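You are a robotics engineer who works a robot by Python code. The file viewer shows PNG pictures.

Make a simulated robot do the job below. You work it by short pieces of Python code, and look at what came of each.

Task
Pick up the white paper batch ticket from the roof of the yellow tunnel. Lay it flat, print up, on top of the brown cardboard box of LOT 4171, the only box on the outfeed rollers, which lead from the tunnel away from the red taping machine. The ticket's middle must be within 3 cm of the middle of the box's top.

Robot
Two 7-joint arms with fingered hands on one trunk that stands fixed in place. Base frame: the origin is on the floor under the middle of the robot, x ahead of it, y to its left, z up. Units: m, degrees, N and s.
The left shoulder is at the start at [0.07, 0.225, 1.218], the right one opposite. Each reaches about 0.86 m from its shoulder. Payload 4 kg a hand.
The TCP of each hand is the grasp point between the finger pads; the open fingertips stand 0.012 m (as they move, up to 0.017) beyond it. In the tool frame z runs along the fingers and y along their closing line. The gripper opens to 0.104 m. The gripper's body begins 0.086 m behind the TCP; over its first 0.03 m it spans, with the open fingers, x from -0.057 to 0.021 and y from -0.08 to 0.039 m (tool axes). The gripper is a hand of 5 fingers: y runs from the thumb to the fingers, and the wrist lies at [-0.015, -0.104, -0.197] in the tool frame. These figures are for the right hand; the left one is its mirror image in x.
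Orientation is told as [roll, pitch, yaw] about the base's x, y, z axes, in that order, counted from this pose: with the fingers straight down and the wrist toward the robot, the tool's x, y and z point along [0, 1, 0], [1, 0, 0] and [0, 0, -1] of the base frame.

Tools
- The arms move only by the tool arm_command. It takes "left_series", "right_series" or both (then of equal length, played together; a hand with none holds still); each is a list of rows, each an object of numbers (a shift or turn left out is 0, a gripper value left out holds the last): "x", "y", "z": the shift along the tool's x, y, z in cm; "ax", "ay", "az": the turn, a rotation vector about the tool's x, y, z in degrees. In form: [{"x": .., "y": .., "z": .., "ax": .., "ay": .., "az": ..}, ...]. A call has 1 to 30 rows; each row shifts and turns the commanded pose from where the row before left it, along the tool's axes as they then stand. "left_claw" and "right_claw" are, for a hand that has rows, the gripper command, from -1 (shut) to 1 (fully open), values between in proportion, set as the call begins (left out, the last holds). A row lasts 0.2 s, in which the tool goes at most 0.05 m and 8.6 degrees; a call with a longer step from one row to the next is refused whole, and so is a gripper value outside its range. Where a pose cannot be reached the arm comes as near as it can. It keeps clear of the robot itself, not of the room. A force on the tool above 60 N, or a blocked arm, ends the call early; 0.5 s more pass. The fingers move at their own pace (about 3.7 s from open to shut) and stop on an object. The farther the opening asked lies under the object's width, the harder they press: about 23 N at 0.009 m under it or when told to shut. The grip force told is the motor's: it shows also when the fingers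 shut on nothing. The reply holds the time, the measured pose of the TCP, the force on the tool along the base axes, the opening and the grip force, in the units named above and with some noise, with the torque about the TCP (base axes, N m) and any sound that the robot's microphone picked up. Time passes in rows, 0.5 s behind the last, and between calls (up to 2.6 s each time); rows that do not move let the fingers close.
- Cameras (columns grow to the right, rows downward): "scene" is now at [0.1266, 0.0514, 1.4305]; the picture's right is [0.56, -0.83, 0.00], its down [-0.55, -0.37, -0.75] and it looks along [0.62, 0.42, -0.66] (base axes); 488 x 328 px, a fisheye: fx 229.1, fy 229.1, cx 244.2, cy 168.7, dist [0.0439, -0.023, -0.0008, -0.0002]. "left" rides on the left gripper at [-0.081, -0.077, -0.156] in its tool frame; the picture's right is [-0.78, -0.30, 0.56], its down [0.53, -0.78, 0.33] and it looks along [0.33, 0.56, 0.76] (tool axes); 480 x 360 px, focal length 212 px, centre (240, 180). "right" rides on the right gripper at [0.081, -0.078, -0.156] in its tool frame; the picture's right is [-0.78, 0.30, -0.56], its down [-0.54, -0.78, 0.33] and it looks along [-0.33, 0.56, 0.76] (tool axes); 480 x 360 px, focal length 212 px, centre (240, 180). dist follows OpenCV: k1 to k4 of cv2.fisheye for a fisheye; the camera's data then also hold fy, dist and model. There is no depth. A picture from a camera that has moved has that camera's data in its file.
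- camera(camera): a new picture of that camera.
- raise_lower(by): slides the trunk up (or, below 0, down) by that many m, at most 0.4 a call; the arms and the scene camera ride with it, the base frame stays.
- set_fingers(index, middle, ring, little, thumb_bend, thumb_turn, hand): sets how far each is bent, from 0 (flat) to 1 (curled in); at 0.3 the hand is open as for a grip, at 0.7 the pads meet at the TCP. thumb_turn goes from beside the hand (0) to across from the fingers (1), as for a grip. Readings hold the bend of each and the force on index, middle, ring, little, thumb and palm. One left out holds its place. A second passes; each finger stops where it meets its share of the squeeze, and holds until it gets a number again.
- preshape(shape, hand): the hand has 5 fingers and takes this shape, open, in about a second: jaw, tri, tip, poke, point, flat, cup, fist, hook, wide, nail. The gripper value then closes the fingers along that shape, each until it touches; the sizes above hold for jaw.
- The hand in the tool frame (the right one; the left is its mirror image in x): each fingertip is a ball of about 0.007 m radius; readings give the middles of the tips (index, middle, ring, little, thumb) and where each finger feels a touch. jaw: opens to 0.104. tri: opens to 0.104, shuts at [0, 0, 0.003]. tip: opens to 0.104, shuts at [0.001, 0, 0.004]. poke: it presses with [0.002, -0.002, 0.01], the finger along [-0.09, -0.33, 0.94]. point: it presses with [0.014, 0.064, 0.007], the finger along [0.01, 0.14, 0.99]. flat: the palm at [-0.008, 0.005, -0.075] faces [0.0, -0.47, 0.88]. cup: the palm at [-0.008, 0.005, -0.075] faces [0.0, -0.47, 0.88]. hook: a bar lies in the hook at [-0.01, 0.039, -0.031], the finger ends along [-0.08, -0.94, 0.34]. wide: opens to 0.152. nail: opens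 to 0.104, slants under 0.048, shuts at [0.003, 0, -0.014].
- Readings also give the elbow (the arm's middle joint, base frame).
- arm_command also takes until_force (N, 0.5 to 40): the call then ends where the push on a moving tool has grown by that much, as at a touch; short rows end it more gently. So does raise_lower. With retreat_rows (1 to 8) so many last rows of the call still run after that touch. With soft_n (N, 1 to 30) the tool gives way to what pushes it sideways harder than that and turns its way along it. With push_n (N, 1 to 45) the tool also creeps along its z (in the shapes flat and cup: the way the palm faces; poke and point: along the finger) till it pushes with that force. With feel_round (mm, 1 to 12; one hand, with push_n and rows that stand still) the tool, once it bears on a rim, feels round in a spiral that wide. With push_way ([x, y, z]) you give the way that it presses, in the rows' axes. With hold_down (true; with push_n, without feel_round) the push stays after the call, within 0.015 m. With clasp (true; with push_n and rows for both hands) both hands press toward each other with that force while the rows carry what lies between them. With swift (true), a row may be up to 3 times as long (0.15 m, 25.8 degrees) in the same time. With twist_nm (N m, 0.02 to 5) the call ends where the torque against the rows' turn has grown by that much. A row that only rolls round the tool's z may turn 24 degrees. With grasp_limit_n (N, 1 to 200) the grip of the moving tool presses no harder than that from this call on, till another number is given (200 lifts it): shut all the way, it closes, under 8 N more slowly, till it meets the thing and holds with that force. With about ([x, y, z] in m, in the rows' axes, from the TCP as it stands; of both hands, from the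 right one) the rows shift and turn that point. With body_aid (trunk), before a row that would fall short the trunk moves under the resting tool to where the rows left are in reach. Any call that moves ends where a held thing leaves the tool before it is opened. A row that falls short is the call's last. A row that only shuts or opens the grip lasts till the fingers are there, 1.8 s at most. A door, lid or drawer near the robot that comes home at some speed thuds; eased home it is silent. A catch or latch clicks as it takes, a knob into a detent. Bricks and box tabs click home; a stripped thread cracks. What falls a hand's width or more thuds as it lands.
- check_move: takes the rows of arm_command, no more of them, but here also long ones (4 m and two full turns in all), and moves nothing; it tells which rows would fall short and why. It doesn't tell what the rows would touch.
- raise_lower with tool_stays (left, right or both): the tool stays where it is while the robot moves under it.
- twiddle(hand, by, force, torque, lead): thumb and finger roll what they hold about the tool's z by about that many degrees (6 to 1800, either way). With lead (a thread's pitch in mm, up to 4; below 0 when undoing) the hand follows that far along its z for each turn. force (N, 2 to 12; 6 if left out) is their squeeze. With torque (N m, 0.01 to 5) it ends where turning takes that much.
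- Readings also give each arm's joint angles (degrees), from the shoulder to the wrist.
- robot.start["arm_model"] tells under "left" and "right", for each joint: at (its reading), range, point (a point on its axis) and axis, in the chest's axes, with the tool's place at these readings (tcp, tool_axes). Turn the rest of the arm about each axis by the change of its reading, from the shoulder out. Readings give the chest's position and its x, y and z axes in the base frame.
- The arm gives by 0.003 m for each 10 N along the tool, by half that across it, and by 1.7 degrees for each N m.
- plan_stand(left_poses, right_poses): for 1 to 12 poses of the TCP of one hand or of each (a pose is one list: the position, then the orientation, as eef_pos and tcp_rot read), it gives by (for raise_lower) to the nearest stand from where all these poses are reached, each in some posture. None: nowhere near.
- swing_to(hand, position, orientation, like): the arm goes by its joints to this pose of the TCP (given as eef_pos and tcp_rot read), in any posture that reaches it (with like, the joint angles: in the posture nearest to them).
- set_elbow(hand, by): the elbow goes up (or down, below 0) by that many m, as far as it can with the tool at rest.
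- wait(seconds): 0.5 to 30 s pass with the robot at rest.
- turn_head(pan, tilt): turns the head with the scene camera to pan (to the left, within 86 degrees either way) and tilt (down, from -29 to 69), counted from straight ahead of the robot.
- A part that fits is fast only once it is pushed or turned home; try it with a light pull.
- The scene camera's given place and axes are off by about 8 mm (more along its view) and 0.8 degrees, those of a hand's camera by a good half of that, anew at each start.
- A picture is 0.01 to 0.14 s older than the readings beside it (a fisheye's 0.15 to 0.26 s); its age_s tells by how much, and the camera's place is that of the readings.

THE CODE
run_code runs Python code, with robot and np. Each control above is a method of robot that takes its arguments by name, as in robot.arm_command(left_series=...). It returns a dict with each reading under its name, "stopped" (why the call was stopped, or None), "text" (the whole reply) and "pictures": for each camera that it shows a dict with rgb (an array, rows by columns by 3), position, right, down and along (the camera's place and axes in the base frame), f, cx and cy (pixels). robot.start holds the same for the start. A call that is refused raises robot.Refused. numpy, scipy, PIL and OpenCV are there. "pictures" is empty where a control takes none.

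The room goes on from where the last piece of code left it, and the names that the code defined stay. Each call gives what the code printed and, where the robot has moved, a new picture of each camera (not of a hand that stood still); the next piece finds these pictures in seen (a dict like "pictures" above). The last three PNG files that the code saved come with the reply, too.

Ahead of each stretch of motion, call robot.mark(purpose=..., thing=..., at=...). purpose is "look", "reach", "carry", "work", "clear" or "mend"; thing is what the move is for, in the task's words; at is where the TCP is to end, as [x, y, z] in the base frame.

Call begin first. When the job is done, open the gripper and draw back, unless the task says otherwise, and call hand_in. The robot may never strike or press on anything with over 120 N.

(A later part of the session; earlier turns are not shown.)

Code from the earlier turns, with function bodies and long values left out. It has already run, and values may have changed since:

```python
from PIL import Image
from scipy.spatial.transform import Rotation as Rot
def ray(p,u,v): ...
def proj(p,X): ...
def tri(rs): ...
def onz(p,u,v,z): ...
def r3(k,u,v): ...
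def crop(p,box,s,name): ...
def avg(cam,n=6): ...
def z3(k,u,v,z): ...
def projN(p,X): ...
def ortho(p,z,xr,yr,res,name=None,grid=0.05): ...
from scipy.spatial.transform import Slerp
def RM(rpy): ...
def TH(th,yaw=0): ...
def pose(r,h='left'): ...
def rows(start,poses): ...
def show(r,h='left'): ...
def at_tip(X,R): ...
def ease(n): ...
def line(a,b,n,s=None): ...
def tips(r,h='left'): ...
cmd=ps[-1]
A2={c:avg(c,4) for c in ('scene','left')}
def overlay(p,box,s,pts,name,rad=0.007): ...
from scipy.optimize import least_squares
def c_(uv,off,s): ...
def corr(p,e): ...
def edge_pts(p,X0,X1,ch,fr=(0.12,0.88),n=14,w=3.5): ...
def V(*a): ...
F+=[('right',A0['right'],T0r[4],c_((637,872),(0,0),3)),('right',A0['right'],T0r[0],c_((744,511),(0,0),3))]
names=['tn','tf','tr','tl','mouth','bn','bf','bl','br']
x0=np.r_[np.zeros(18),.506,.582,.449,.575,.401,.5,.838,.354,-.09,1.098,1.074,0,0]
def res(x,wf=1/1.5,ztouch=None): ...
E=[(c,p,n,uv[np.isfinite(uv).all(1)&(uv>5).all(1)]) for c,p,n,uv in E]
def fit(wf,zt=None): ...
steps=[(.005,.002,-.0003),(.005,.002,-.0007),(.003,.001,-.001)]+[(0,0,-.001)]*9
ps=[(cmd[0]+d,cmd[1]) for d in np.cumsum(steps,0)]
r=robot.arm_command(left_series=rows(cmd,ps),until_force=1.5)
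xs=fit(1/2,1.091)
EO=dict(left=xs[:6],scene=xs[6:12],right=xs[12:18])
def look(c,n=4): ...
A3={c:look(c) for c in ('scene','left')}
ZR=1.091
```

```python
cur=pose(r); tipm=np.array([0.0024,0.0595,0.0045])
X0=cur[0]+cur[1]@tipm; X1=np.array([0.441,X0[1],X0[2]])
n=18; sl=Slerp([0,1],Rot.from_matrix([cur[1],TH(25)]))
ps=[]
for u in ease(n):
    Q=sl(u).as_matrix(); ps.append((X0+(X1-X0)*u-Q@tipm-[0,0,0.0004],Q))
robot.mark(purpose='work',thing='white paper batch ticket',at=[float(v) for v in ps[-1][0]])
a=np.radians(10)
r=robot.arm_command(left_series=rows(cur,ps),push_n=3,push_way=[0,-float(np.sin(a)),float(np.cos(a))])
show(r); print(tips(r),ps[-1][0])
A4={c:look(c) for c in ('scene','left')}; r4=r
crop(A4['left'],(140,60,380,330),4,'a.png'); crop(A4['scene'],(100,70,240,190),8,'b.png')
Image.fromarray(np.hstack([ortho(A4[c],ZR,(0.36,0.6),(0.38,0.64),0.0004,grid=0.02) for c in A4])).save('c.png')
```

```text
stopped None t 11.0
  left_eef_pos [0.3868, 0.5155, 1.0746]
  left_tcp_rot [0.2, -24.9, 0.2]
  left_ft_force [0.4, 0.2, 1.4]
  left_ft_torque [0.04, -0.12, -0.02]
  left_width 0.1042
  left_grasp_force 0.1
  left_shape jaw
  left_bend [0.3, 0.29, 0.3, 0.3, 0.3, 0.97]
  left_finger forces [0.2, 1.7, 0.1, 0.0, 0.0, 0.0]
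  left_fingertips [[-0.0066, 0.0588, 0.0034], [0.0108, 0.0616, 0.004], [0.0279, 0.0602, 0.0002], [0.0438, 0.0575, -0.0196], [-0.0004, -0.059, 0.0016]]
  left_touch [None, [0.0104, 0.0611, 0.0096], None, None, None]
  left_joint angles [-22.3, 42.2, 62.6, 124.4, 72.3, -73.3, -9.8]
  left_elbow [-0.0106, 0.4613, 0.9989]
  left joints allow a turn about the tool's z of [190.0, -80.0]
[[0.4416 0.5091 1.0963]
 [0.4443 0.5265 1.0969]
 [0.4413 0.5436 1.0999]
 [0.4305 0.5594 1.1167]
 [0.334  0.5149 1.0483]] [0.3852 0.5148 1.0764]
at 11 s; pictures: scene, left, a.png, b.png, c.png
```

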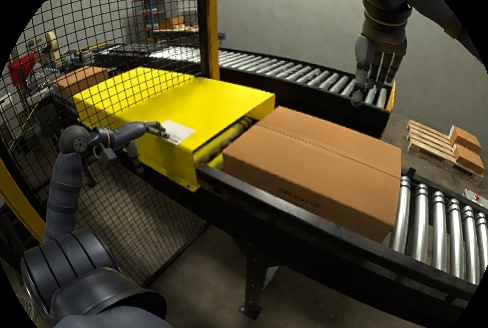

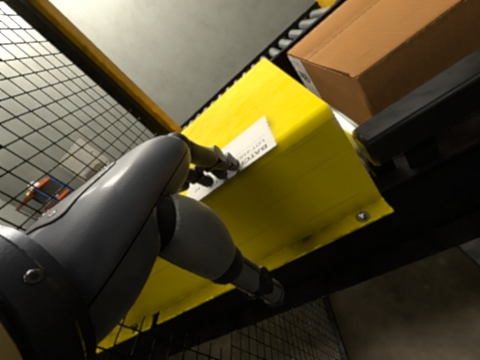

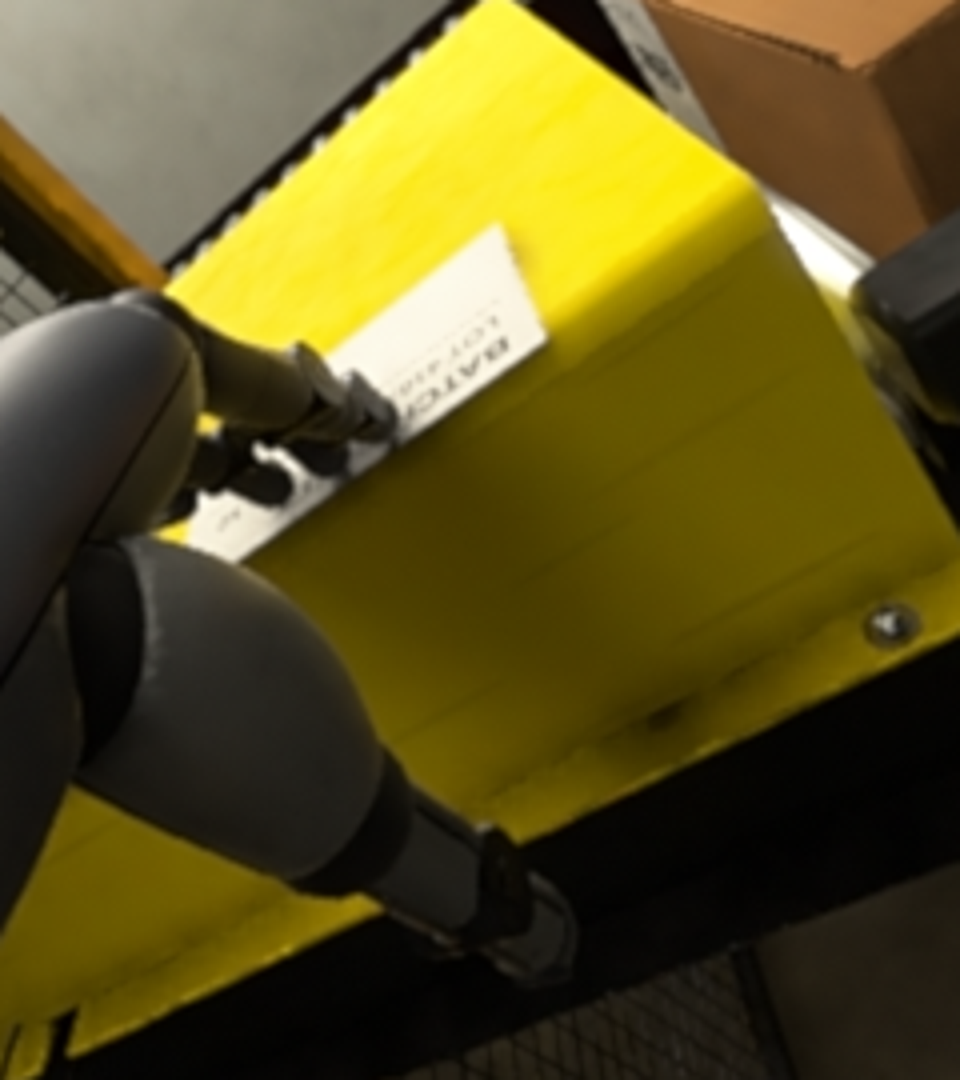

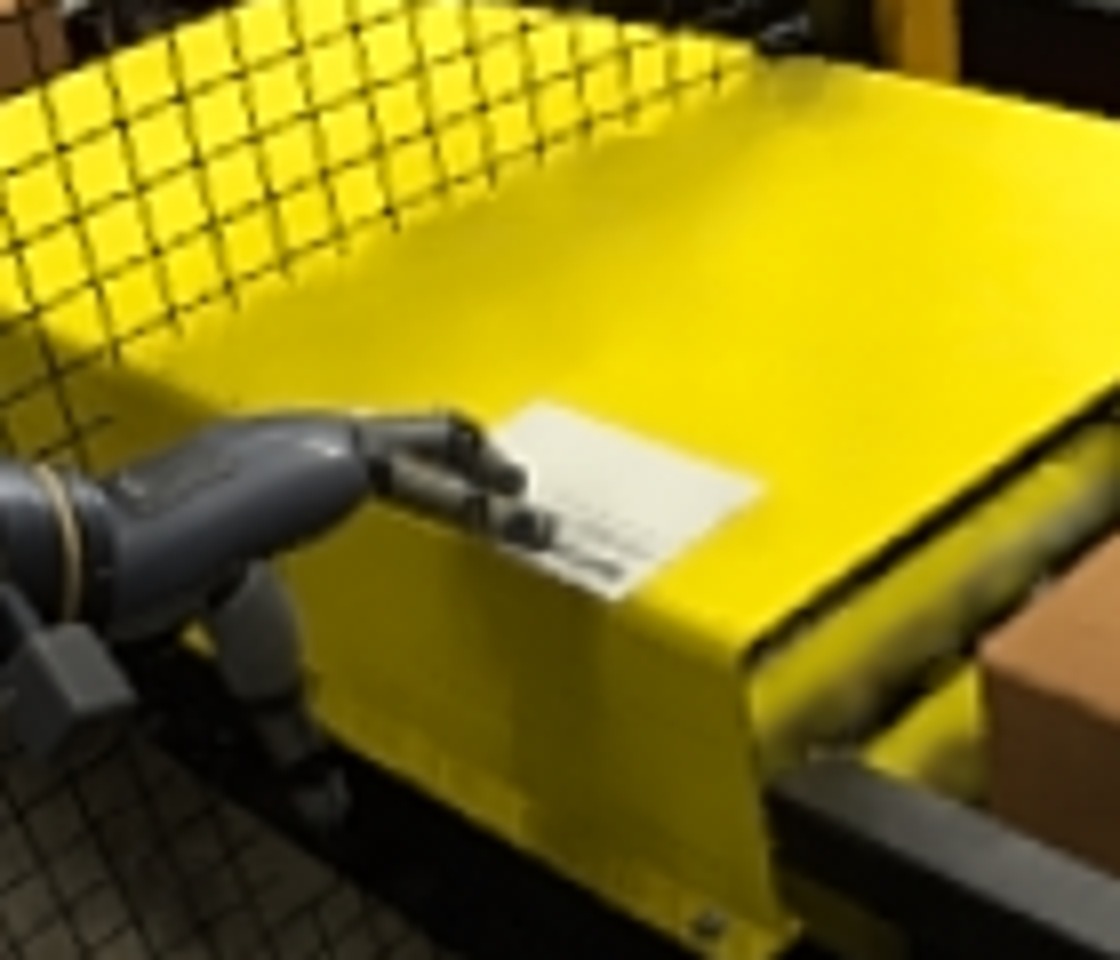

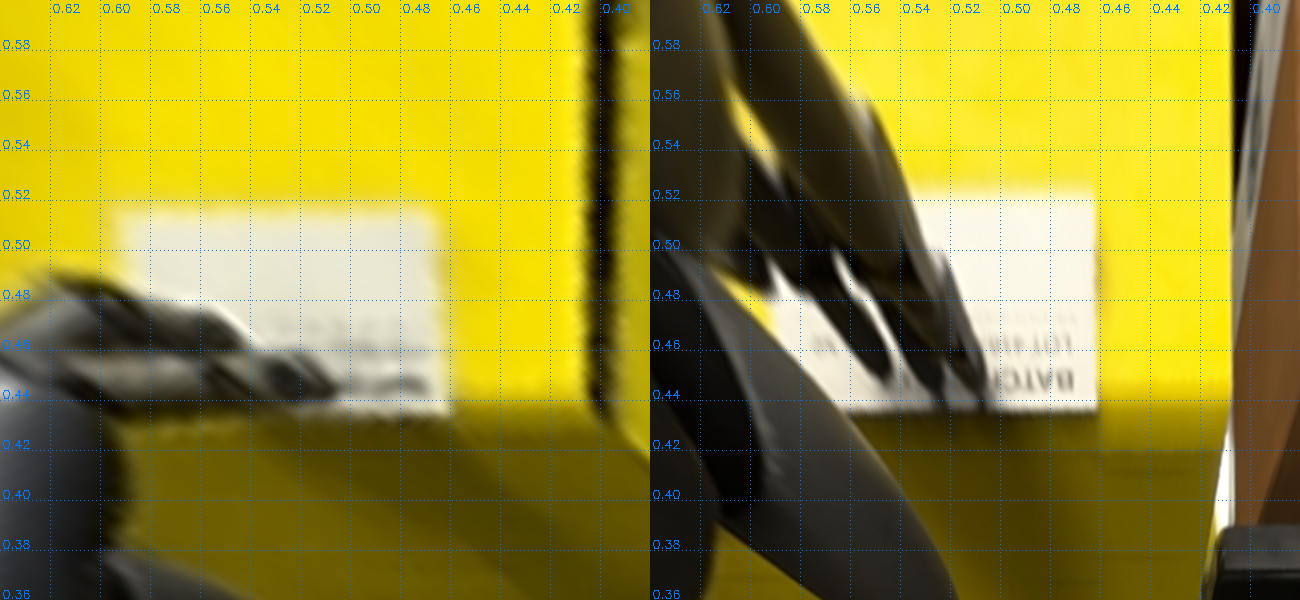

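```python
cur=pose(r); X0=cur[0]+cur[1]@tipm; X1=np.array([0.478,0.5225,1.1015])
n=6; sl=Slerp([0,1],Rot.from_matrix([cur[1],TH(38)])); ps=[]
for u,h in zip([0.0,0.12,0.42,0.75,0.95,1],[.004,.009,.011,.009,.004,0]):
    Q=sl(u).as_matrix(); ps.append((X0+(X1-X0)*u-Q@tipm+[0,0,h],Q))
robot.mark(purpose='reach',thing='white paper batch ticket',at=[float(v) for v in ps[-1][0]-[0,0,.003]])
r=robot.arm_command(left_series=rows(cur,ps)); cmd=ps[-1]
show(r); print(tips(r),ps[-1][0])
A5={c:look(c) for c in ('scene','left')}; r5=r
crop(A5['left'],(140,60,380,330),4,'a.png'); crop(A5['scene'],(100,70,240,190),8,'b.png')
Image.fromarray(np.hstack([ortho(A5[c],ZR,(0.36,0.6),(0.38,0.64),0.0004,grid=0.02) for c in A5])).save('c.png')
```

```text
stopped None t 12.8
  left_eef_pos [0.4273, 0.5186, 1.0678]
  left_tcp_rot [-0.2, -37.9, -0.3]
  left_ft_force [1.3, -0.6, 0.7]
  left_ft_torque [-0.02, -0.01, -0.02]
  left_width 0.104
  left_grasp_force 0.0
  left_shape jaw
  left_bend [0.3, 0.3, 0.3, 0.3, 0.3, 0.97]
  left_finger forces [0.1, 0.0, 0.0, 0.1, 0.0, 0.0]
  left_fingertips [[-0.0066, 0.0588, 0.0034], [0.0103, 0.0588, 0.0037], [0.0279, 0.0602, 0.0002], [0.0438, 0.0575, -0.0196], [-0.0004, -0.059, 0.0016]]
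  left_joint angles [-17.0, 35.3, 56.1, 120.8, 72.1, -59.7, -19.5]
  left_elbow [0.0057, 0.4304, 0.9677]
  left joints allow a turn about the tool's z of [190.0, -100.0]
[[0.4757 0.5117 1.1013]
 [0.476  0.5286 1.101 ]
 [0.4751 0.5462 1.1045]
 [0.461  0.5623 1.1185]
 [0.3817 0.5184 1.0303]] [0.4283 0.5201 1.0684]
at 13 s; pictures: scene, left, a.png, b.png, c.png
```

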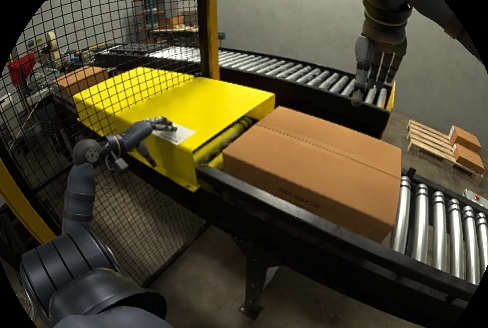

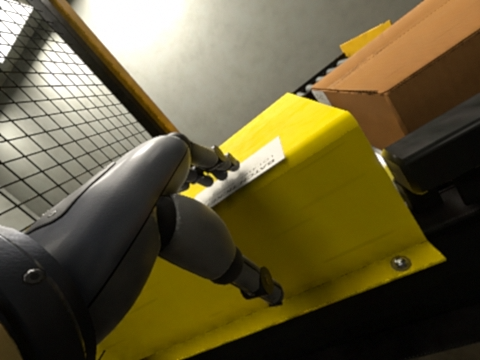

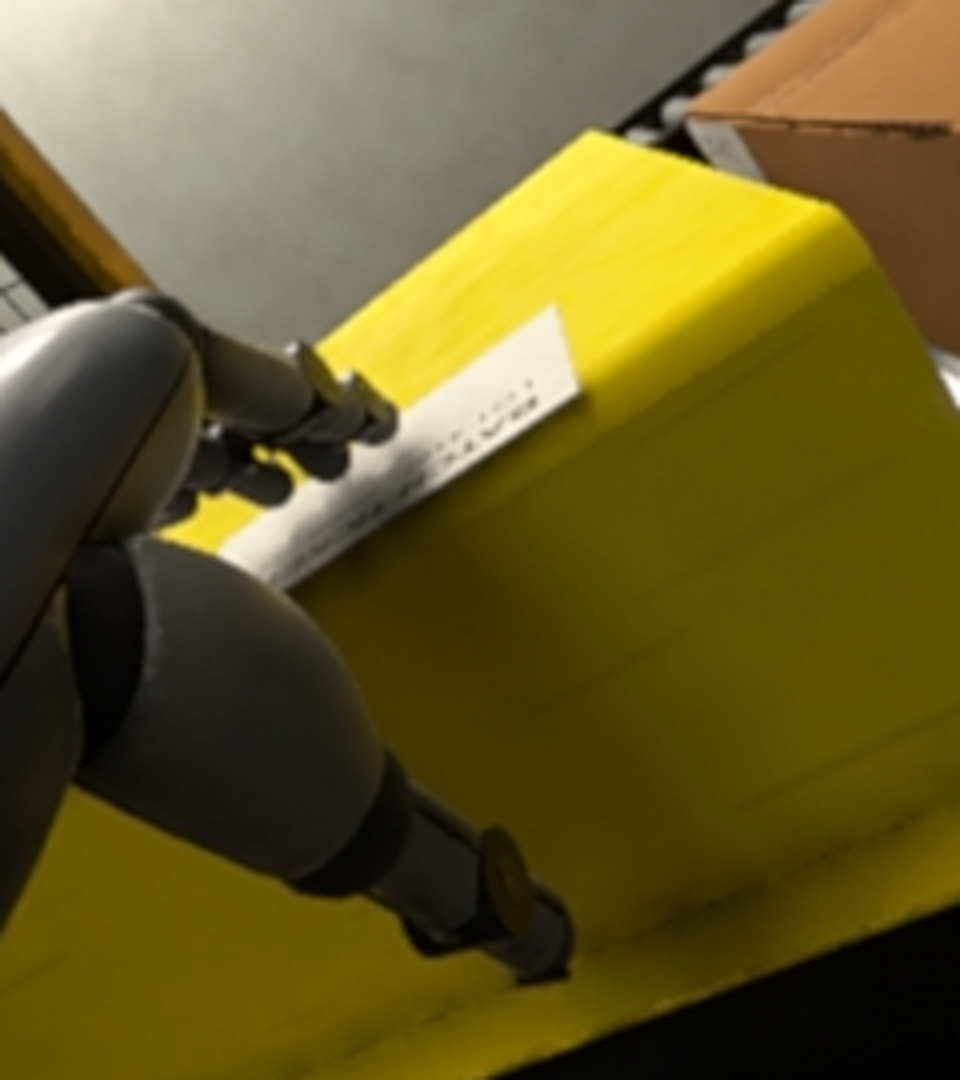

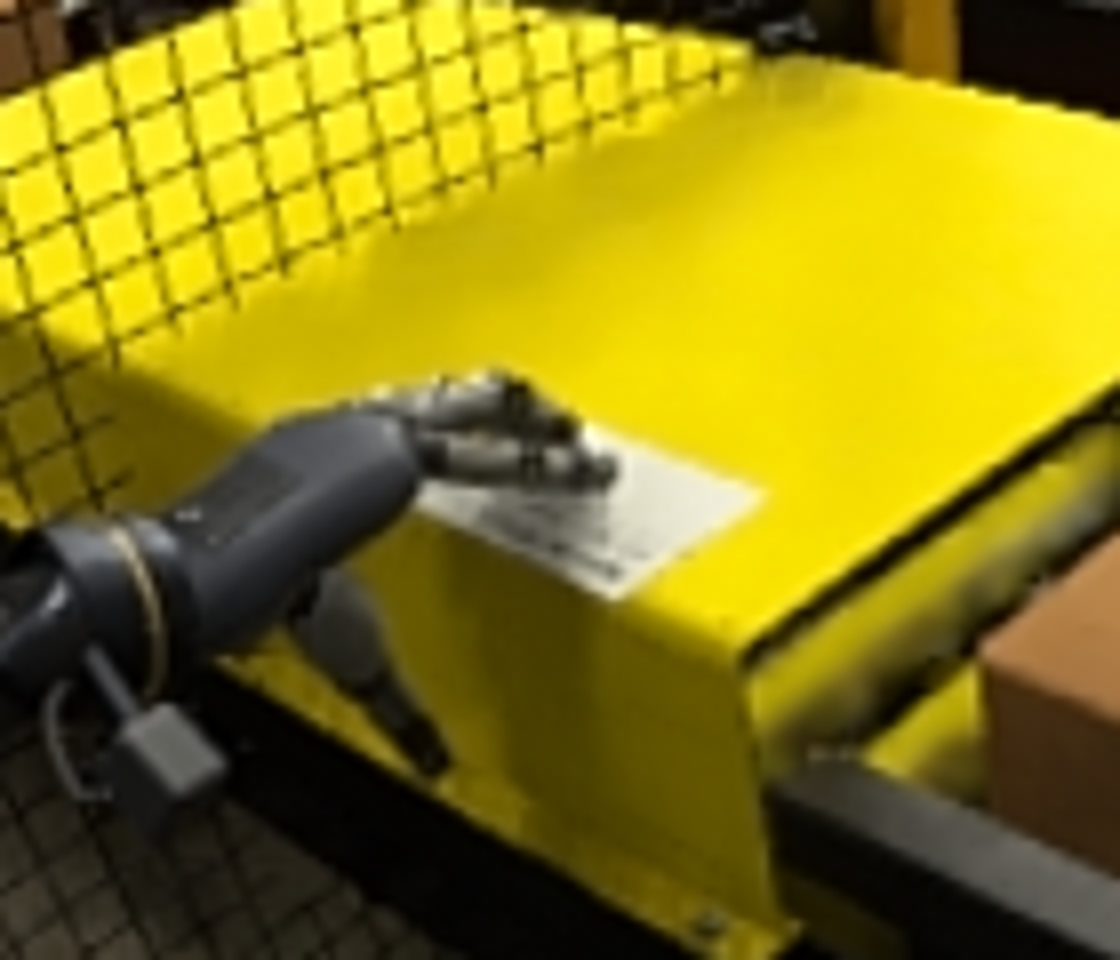

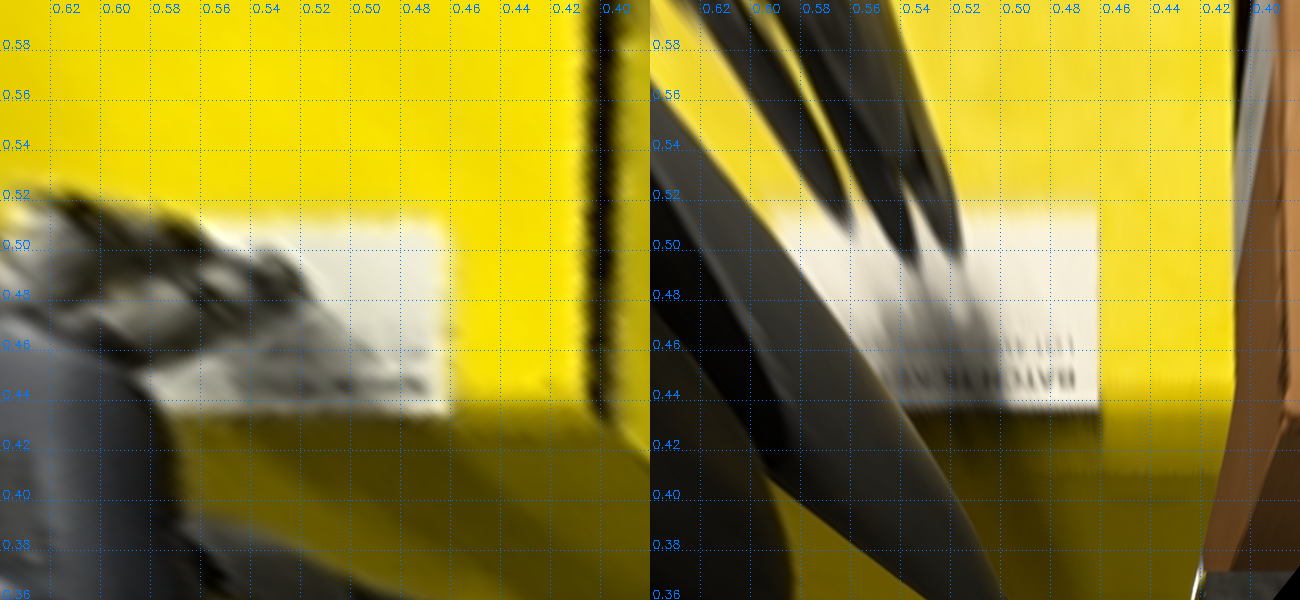

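```python
ps=[(cmd[0]+[0,0,-.002],cmd[1])]*4+[(cmd[0]+[-.025*u,0,-.002],cmd[1]) for u in ease(6)]
robot.mark(purpose='work',thing='white paper batch ticket',at=[float(v) for v in ps[-1][0]-[0,0,.003]])
a=np.radians(38)
r=robot.arm_command(left_series=rows(cmd,ps),push_n=3,push_way=[0,-float(np.sin(a)),float(np.cos(a))])
show(r); print(tips(r),ps[-1][0])
def views(zr=ZR):
    A={c:look(c) for c in ('scene','left')}
    crop(A['left'],(140,60,380,330),4,'a.png'); crop(A['scene'],(100,70,240,190),8,'b.png')
    Image.fromarray(np.hstack([ortho(A[c],zr,(0.36,0.6),(0.38,0.64),0.0004,grid=0.02) for c in A])).save('c.png')
    return A
A6=views(); r6=r
```

```text
stopped None t 15.3
  left_eef_pos [0.4039, 0.518, 1.0631]
  left_tcp_rot [-0.1, -38.2, -0.2]
  left_ft_force [1.2, 0.7, 4.7]
  left_ft_torque [0.01, -0.16, 0.0]
  left_width 0.1027
  left_grasp_force 0.0
  left_shape jaw
  left_bend [0.3, 0.3, 0.3, 0.3, 0.3, 0.97]
  left_finger forces [2.4, 1.8, 0.0, 0.0, 0.1, 0.0]
  left_fingertips [[-0.006, 0.0583, 0.003], [0.0103, 0.0588, 0.0037], [0.0279, 0.0602, 0.0002], [0.0438, 0.0575, -0.0196], [-0.0004, -0.059, 0.0016]]
  left_touch [[-0.0065, 0.0538, 0.0068], [0.0115, 0.0562, 0.0077], None, None, None]
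  left_joint angles [-20.0, 32.0, 60.3, 122.7, 75.5, -60.5, -22.6]
  left_elbow [-0.0135, 0.4135, 0.9595]
  left joints allow a turn about the tool's z of [180.0, -90.0]
[[0.4515 0.5118 1.0968]
 [0.4524 0.5281 1.0965]
 [0.4515 0.5457 1.1001]
 [0.4372 0.5617 1.114 ]
 [0.3585 0.5178 1.0254]] [0.4033 0.5201 1.0664]
at 15 s; pictures: scene, left, a.png, b.png, c.png
```

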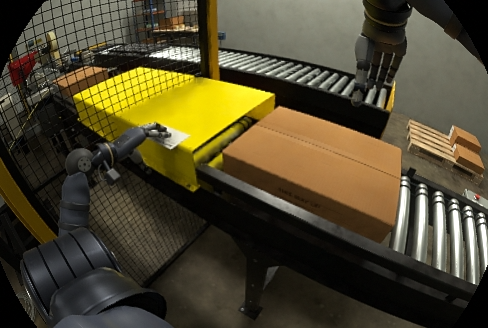

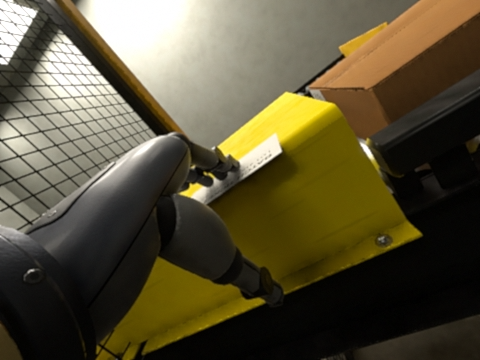

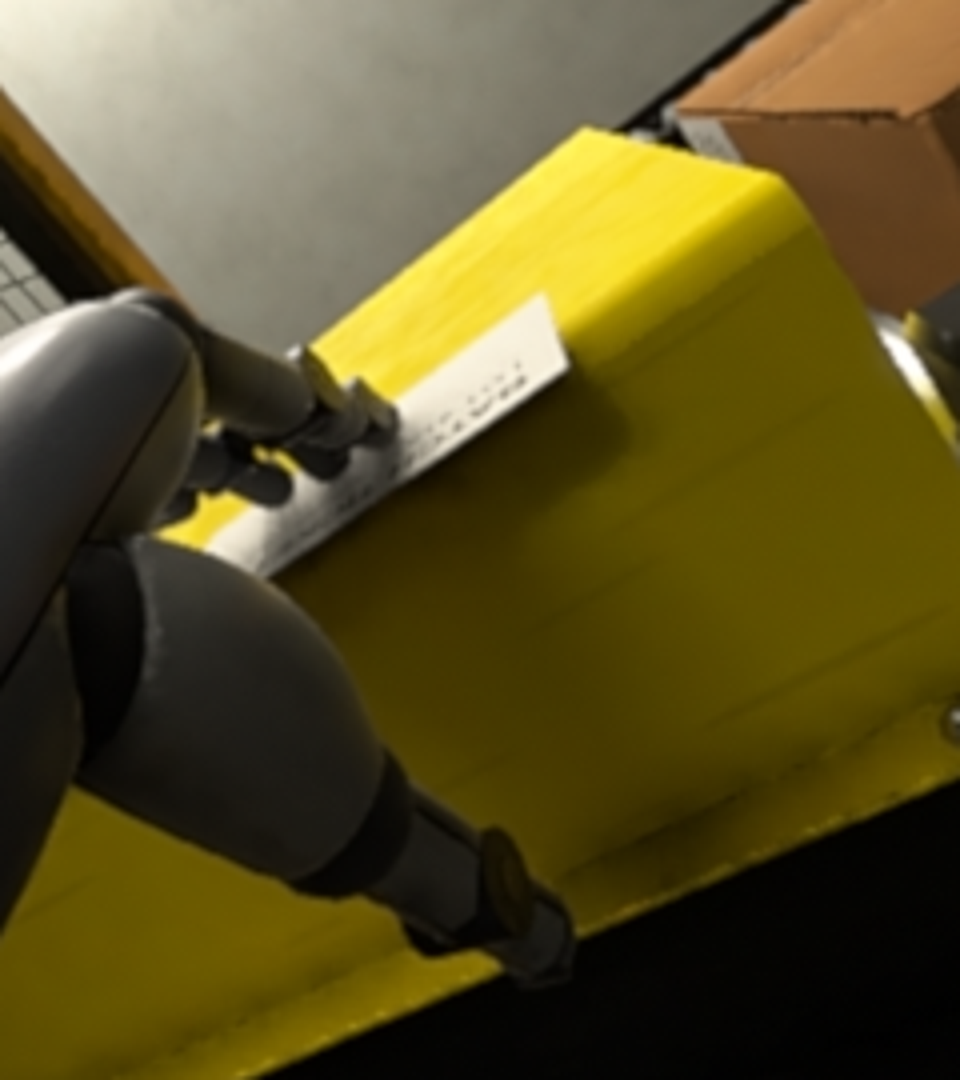

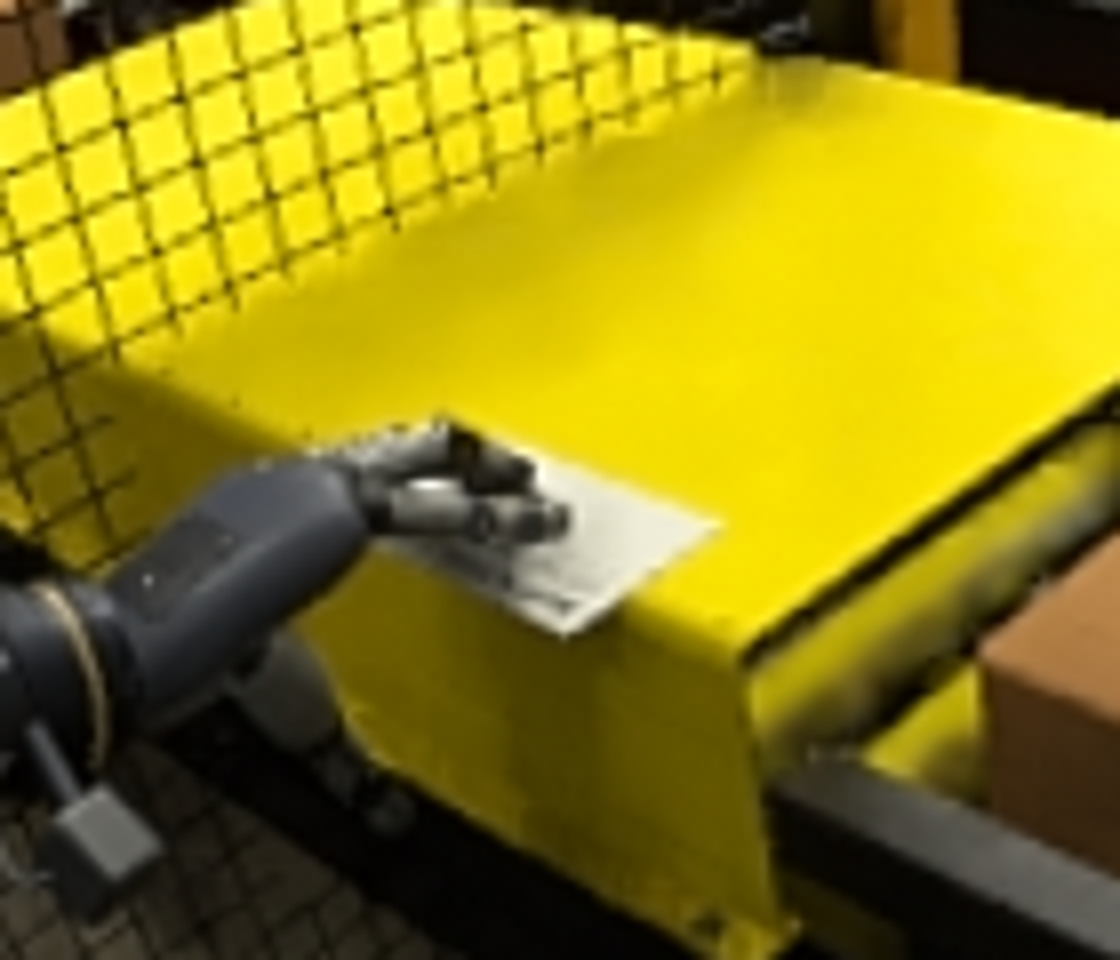

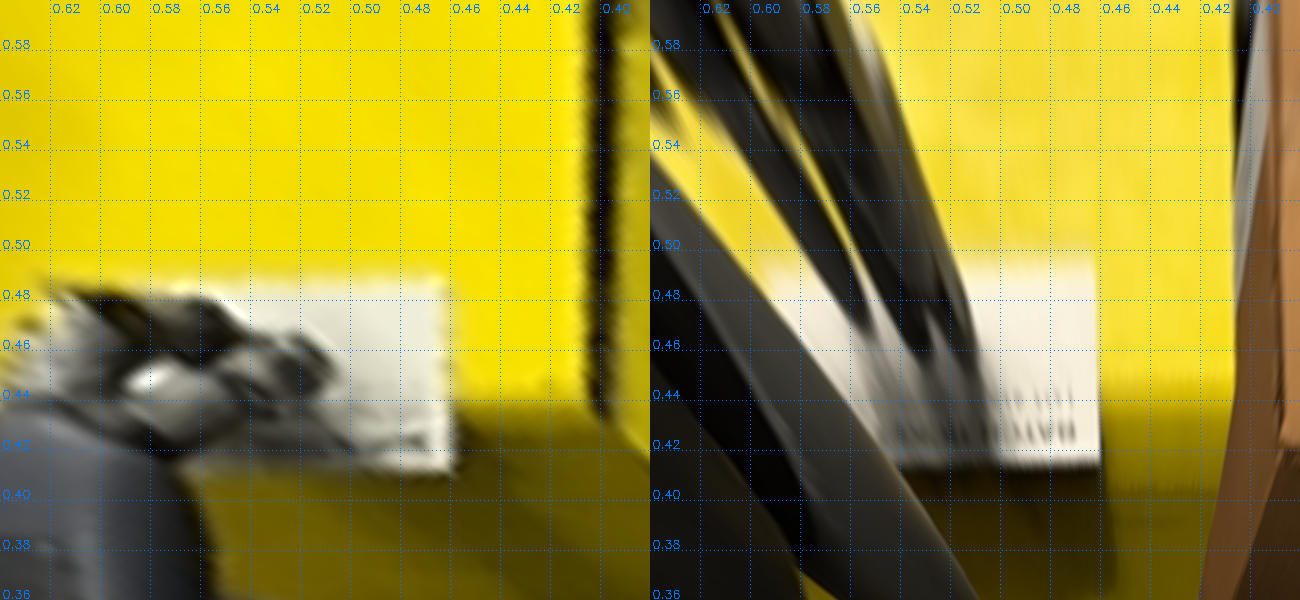

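```python
cur=pose(r); goal=(V(0.427,0.5235,1.099),TH(65))
sl=Slerp([0,1],Rot.from_matrix([cur[1],goal[1]])); D=goal[0]-cur[0]
ps=[(cur[0]+D*V(ux,ux,uz),sl(ur).as_matrix()) for ux,uz,ur in zip([.05,.2,.42,.66,.86,.97,1],[.18,.38,.58,.76,.9,.98,1],[.08,.26,.48,.7,.88,.98,1])]
rw=rows(cur,ps); ck=robot.check_move(left_series=rw)['text']; print(ck)
if ck.startswith('every row'):
    robot.mark(purpose='reach',thing='white paper batch ticket',at=goal[0].tolist())
    r=robot.arm_command(left_series=rw,left_claw=-0.1); cmd=goal
    show(r); print(tips(r)); A7=views(); r7=r
```

```text
every row is in reach
left fingertips at the last pose, as now bent (base frame): [[0.454, 0.518, 1.147], [0.455, 0.535, 1.148], [0.452, 0.552, 1.15], [0.434, 0.567, 1.156], [0.403, 0.524, 1.042]]
stopped None t 17.2
  left_eef_pos [0.4271, 0.5242, 1.0967]
  left_tcp_rot [-0.2, -64.6, 0.1]
  left_ft_force [0.3, -0.2, -0.7]
  left_ft_torque [-0.02, -0.04, 0.03]
  left_width 0.0474
  left_grasp_force 0.1
  left_shape jaw
  left_bend [0.52, 0.51, 0.51, 0.51, 0.53, 1.0]
  left_finger forces [0.1, 0.0, 0.1, 0.0, 0.0, 0.0]
  left_fingertips [[-0.0065, 0.0304, 0.0038], [0.0112, 0.0322, 0.0034], [0.0278, 0.0329, 0.0011], [0.0429, 0.0344, -0.0119], [0.0002, -0.0291, 0.0033]]
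  left_joint angles [-9.5, 19.0, 59.6, 117.6, 92.8, -48.3, -50.0]
  left_elbow [0.0286, 0.3503, 0.9118]
  left joints allow a turn about the tool's z of [180.0, -330.0]
[[0.4436 0.5177 1.1225]
 [0.444  0.5354 1.1243]
 [0.4422 0.552  1.1259]
 [0.4312 0.5671 1.1328]
 [0.4176 0.5244 1.069 ]]
at 17 s; pictures: scene, left, a.png, b.png, c.png
```

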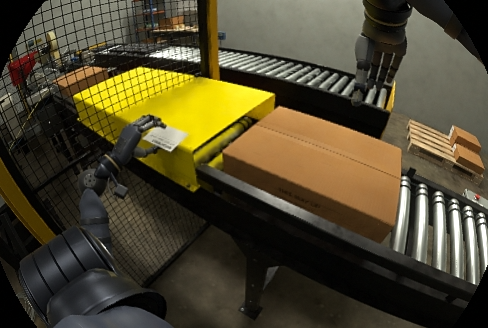

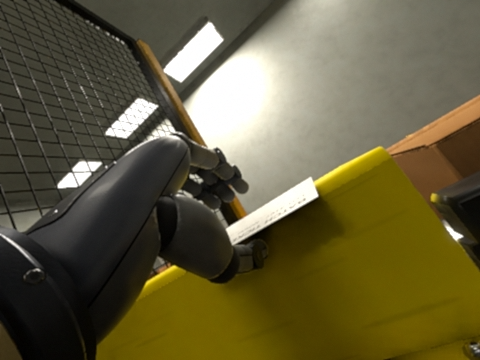

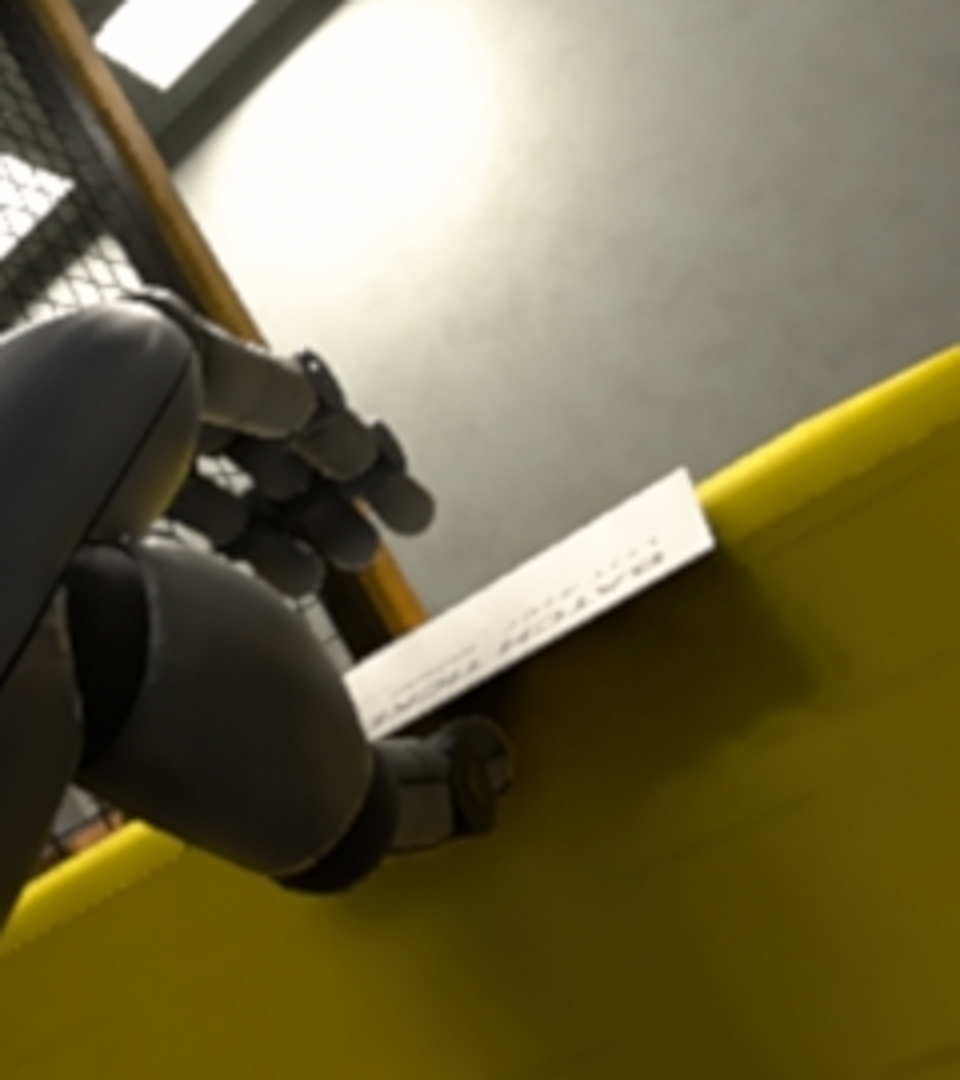

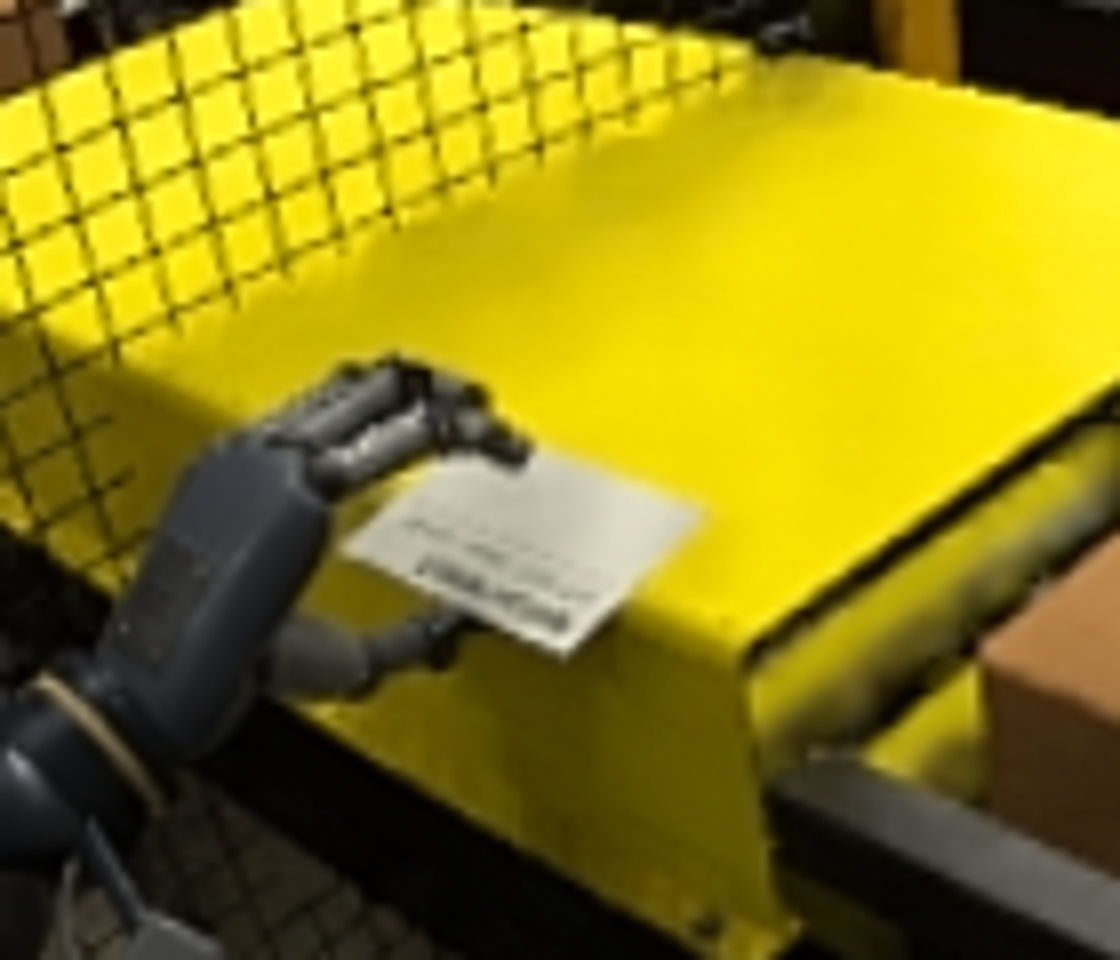

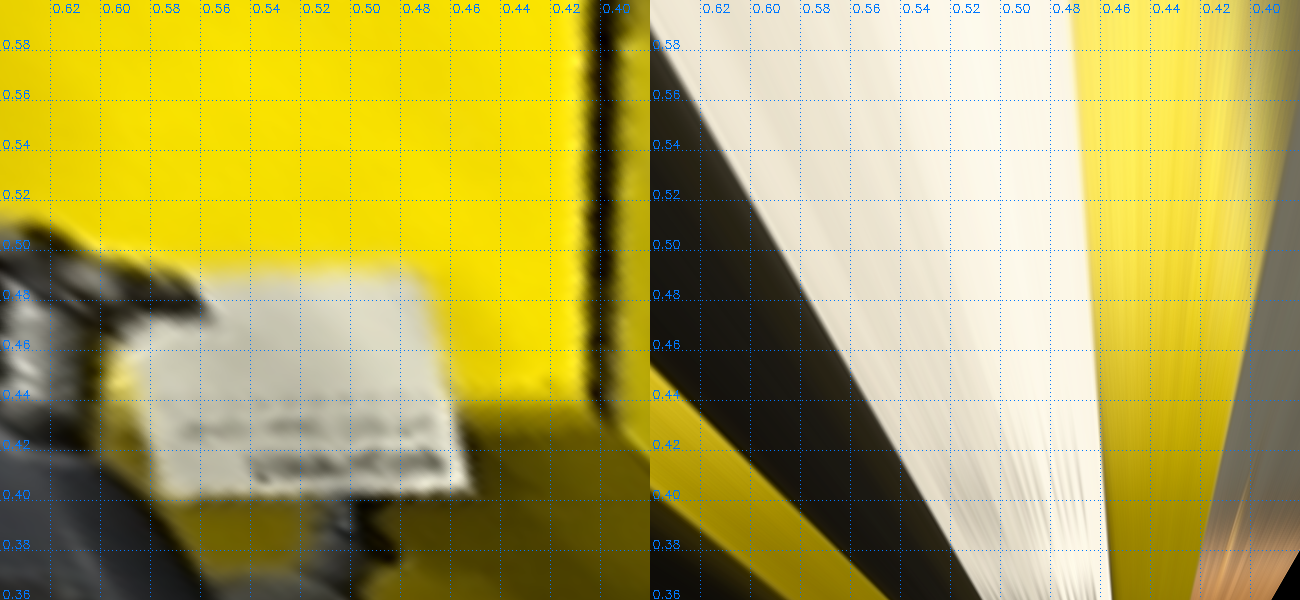

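```python
r=robot.arm_command(left_series=[{}]*8,left_claw=-1,grasp_limit_n=8)
show(r); print(tips(r)); A8=views(); r8=r
```

```text
stopped None t 20.6
  left_eef_pos [0.4272, 0.5238, 1.0967]
  left_tcp_rot [0.4, -64.8, -0.3]
  left_ft_force [-1.1, 0.4, 1.6]
  left_mean force [0.02, 0.07, 0.62]
  left_ft_torque [0.1, -0.12, -0.01]
  left_width 0.0
  left_grasp_force 7.9
  left_shape jaw
  left_bend [0.7, 0.71, 0.71, 0.72, 0.69, 1.0]
  left_finger forces [4.2, 3.4, 2.2, 0.1, 8.3, 0.1]
  left_fingertips [[-0.0056, 0.0044, 0.0037], [0.0118, 0.0034, 0.004], [0.0271, 0.0015, 0.0013], [0.0417, 0.0008, -0.0114], [0.0001, -0.0092, 0.0035]]
  left_touch [[-0.0061, -0.0007, 0.0062], [0.0113, -0.0007, 0.0068], [0.0282, -0.0032, 0.0029], None, [0.0007, -0.0052, -0.0051]]
  left_joint angles [-9.5, 19.0, 59.6, 117.6, 92.9, -48.3, -50.3]
  left_elbow [0.031, 0.3496, 0.9123]
  left joints allow a turn about the tool's z of [180.0, -330.0]
[[0.4324 0.5182 1.0991]
 [0.4323 0.5356 1.0981]
 [0.429  0.5509 1.0976]
 [0.4172 0.5655 1.1024]
 [0.4264 0.5239 1.0869]]
at 21 s; pictures: scene, left, a.png, b.png, c.png
```

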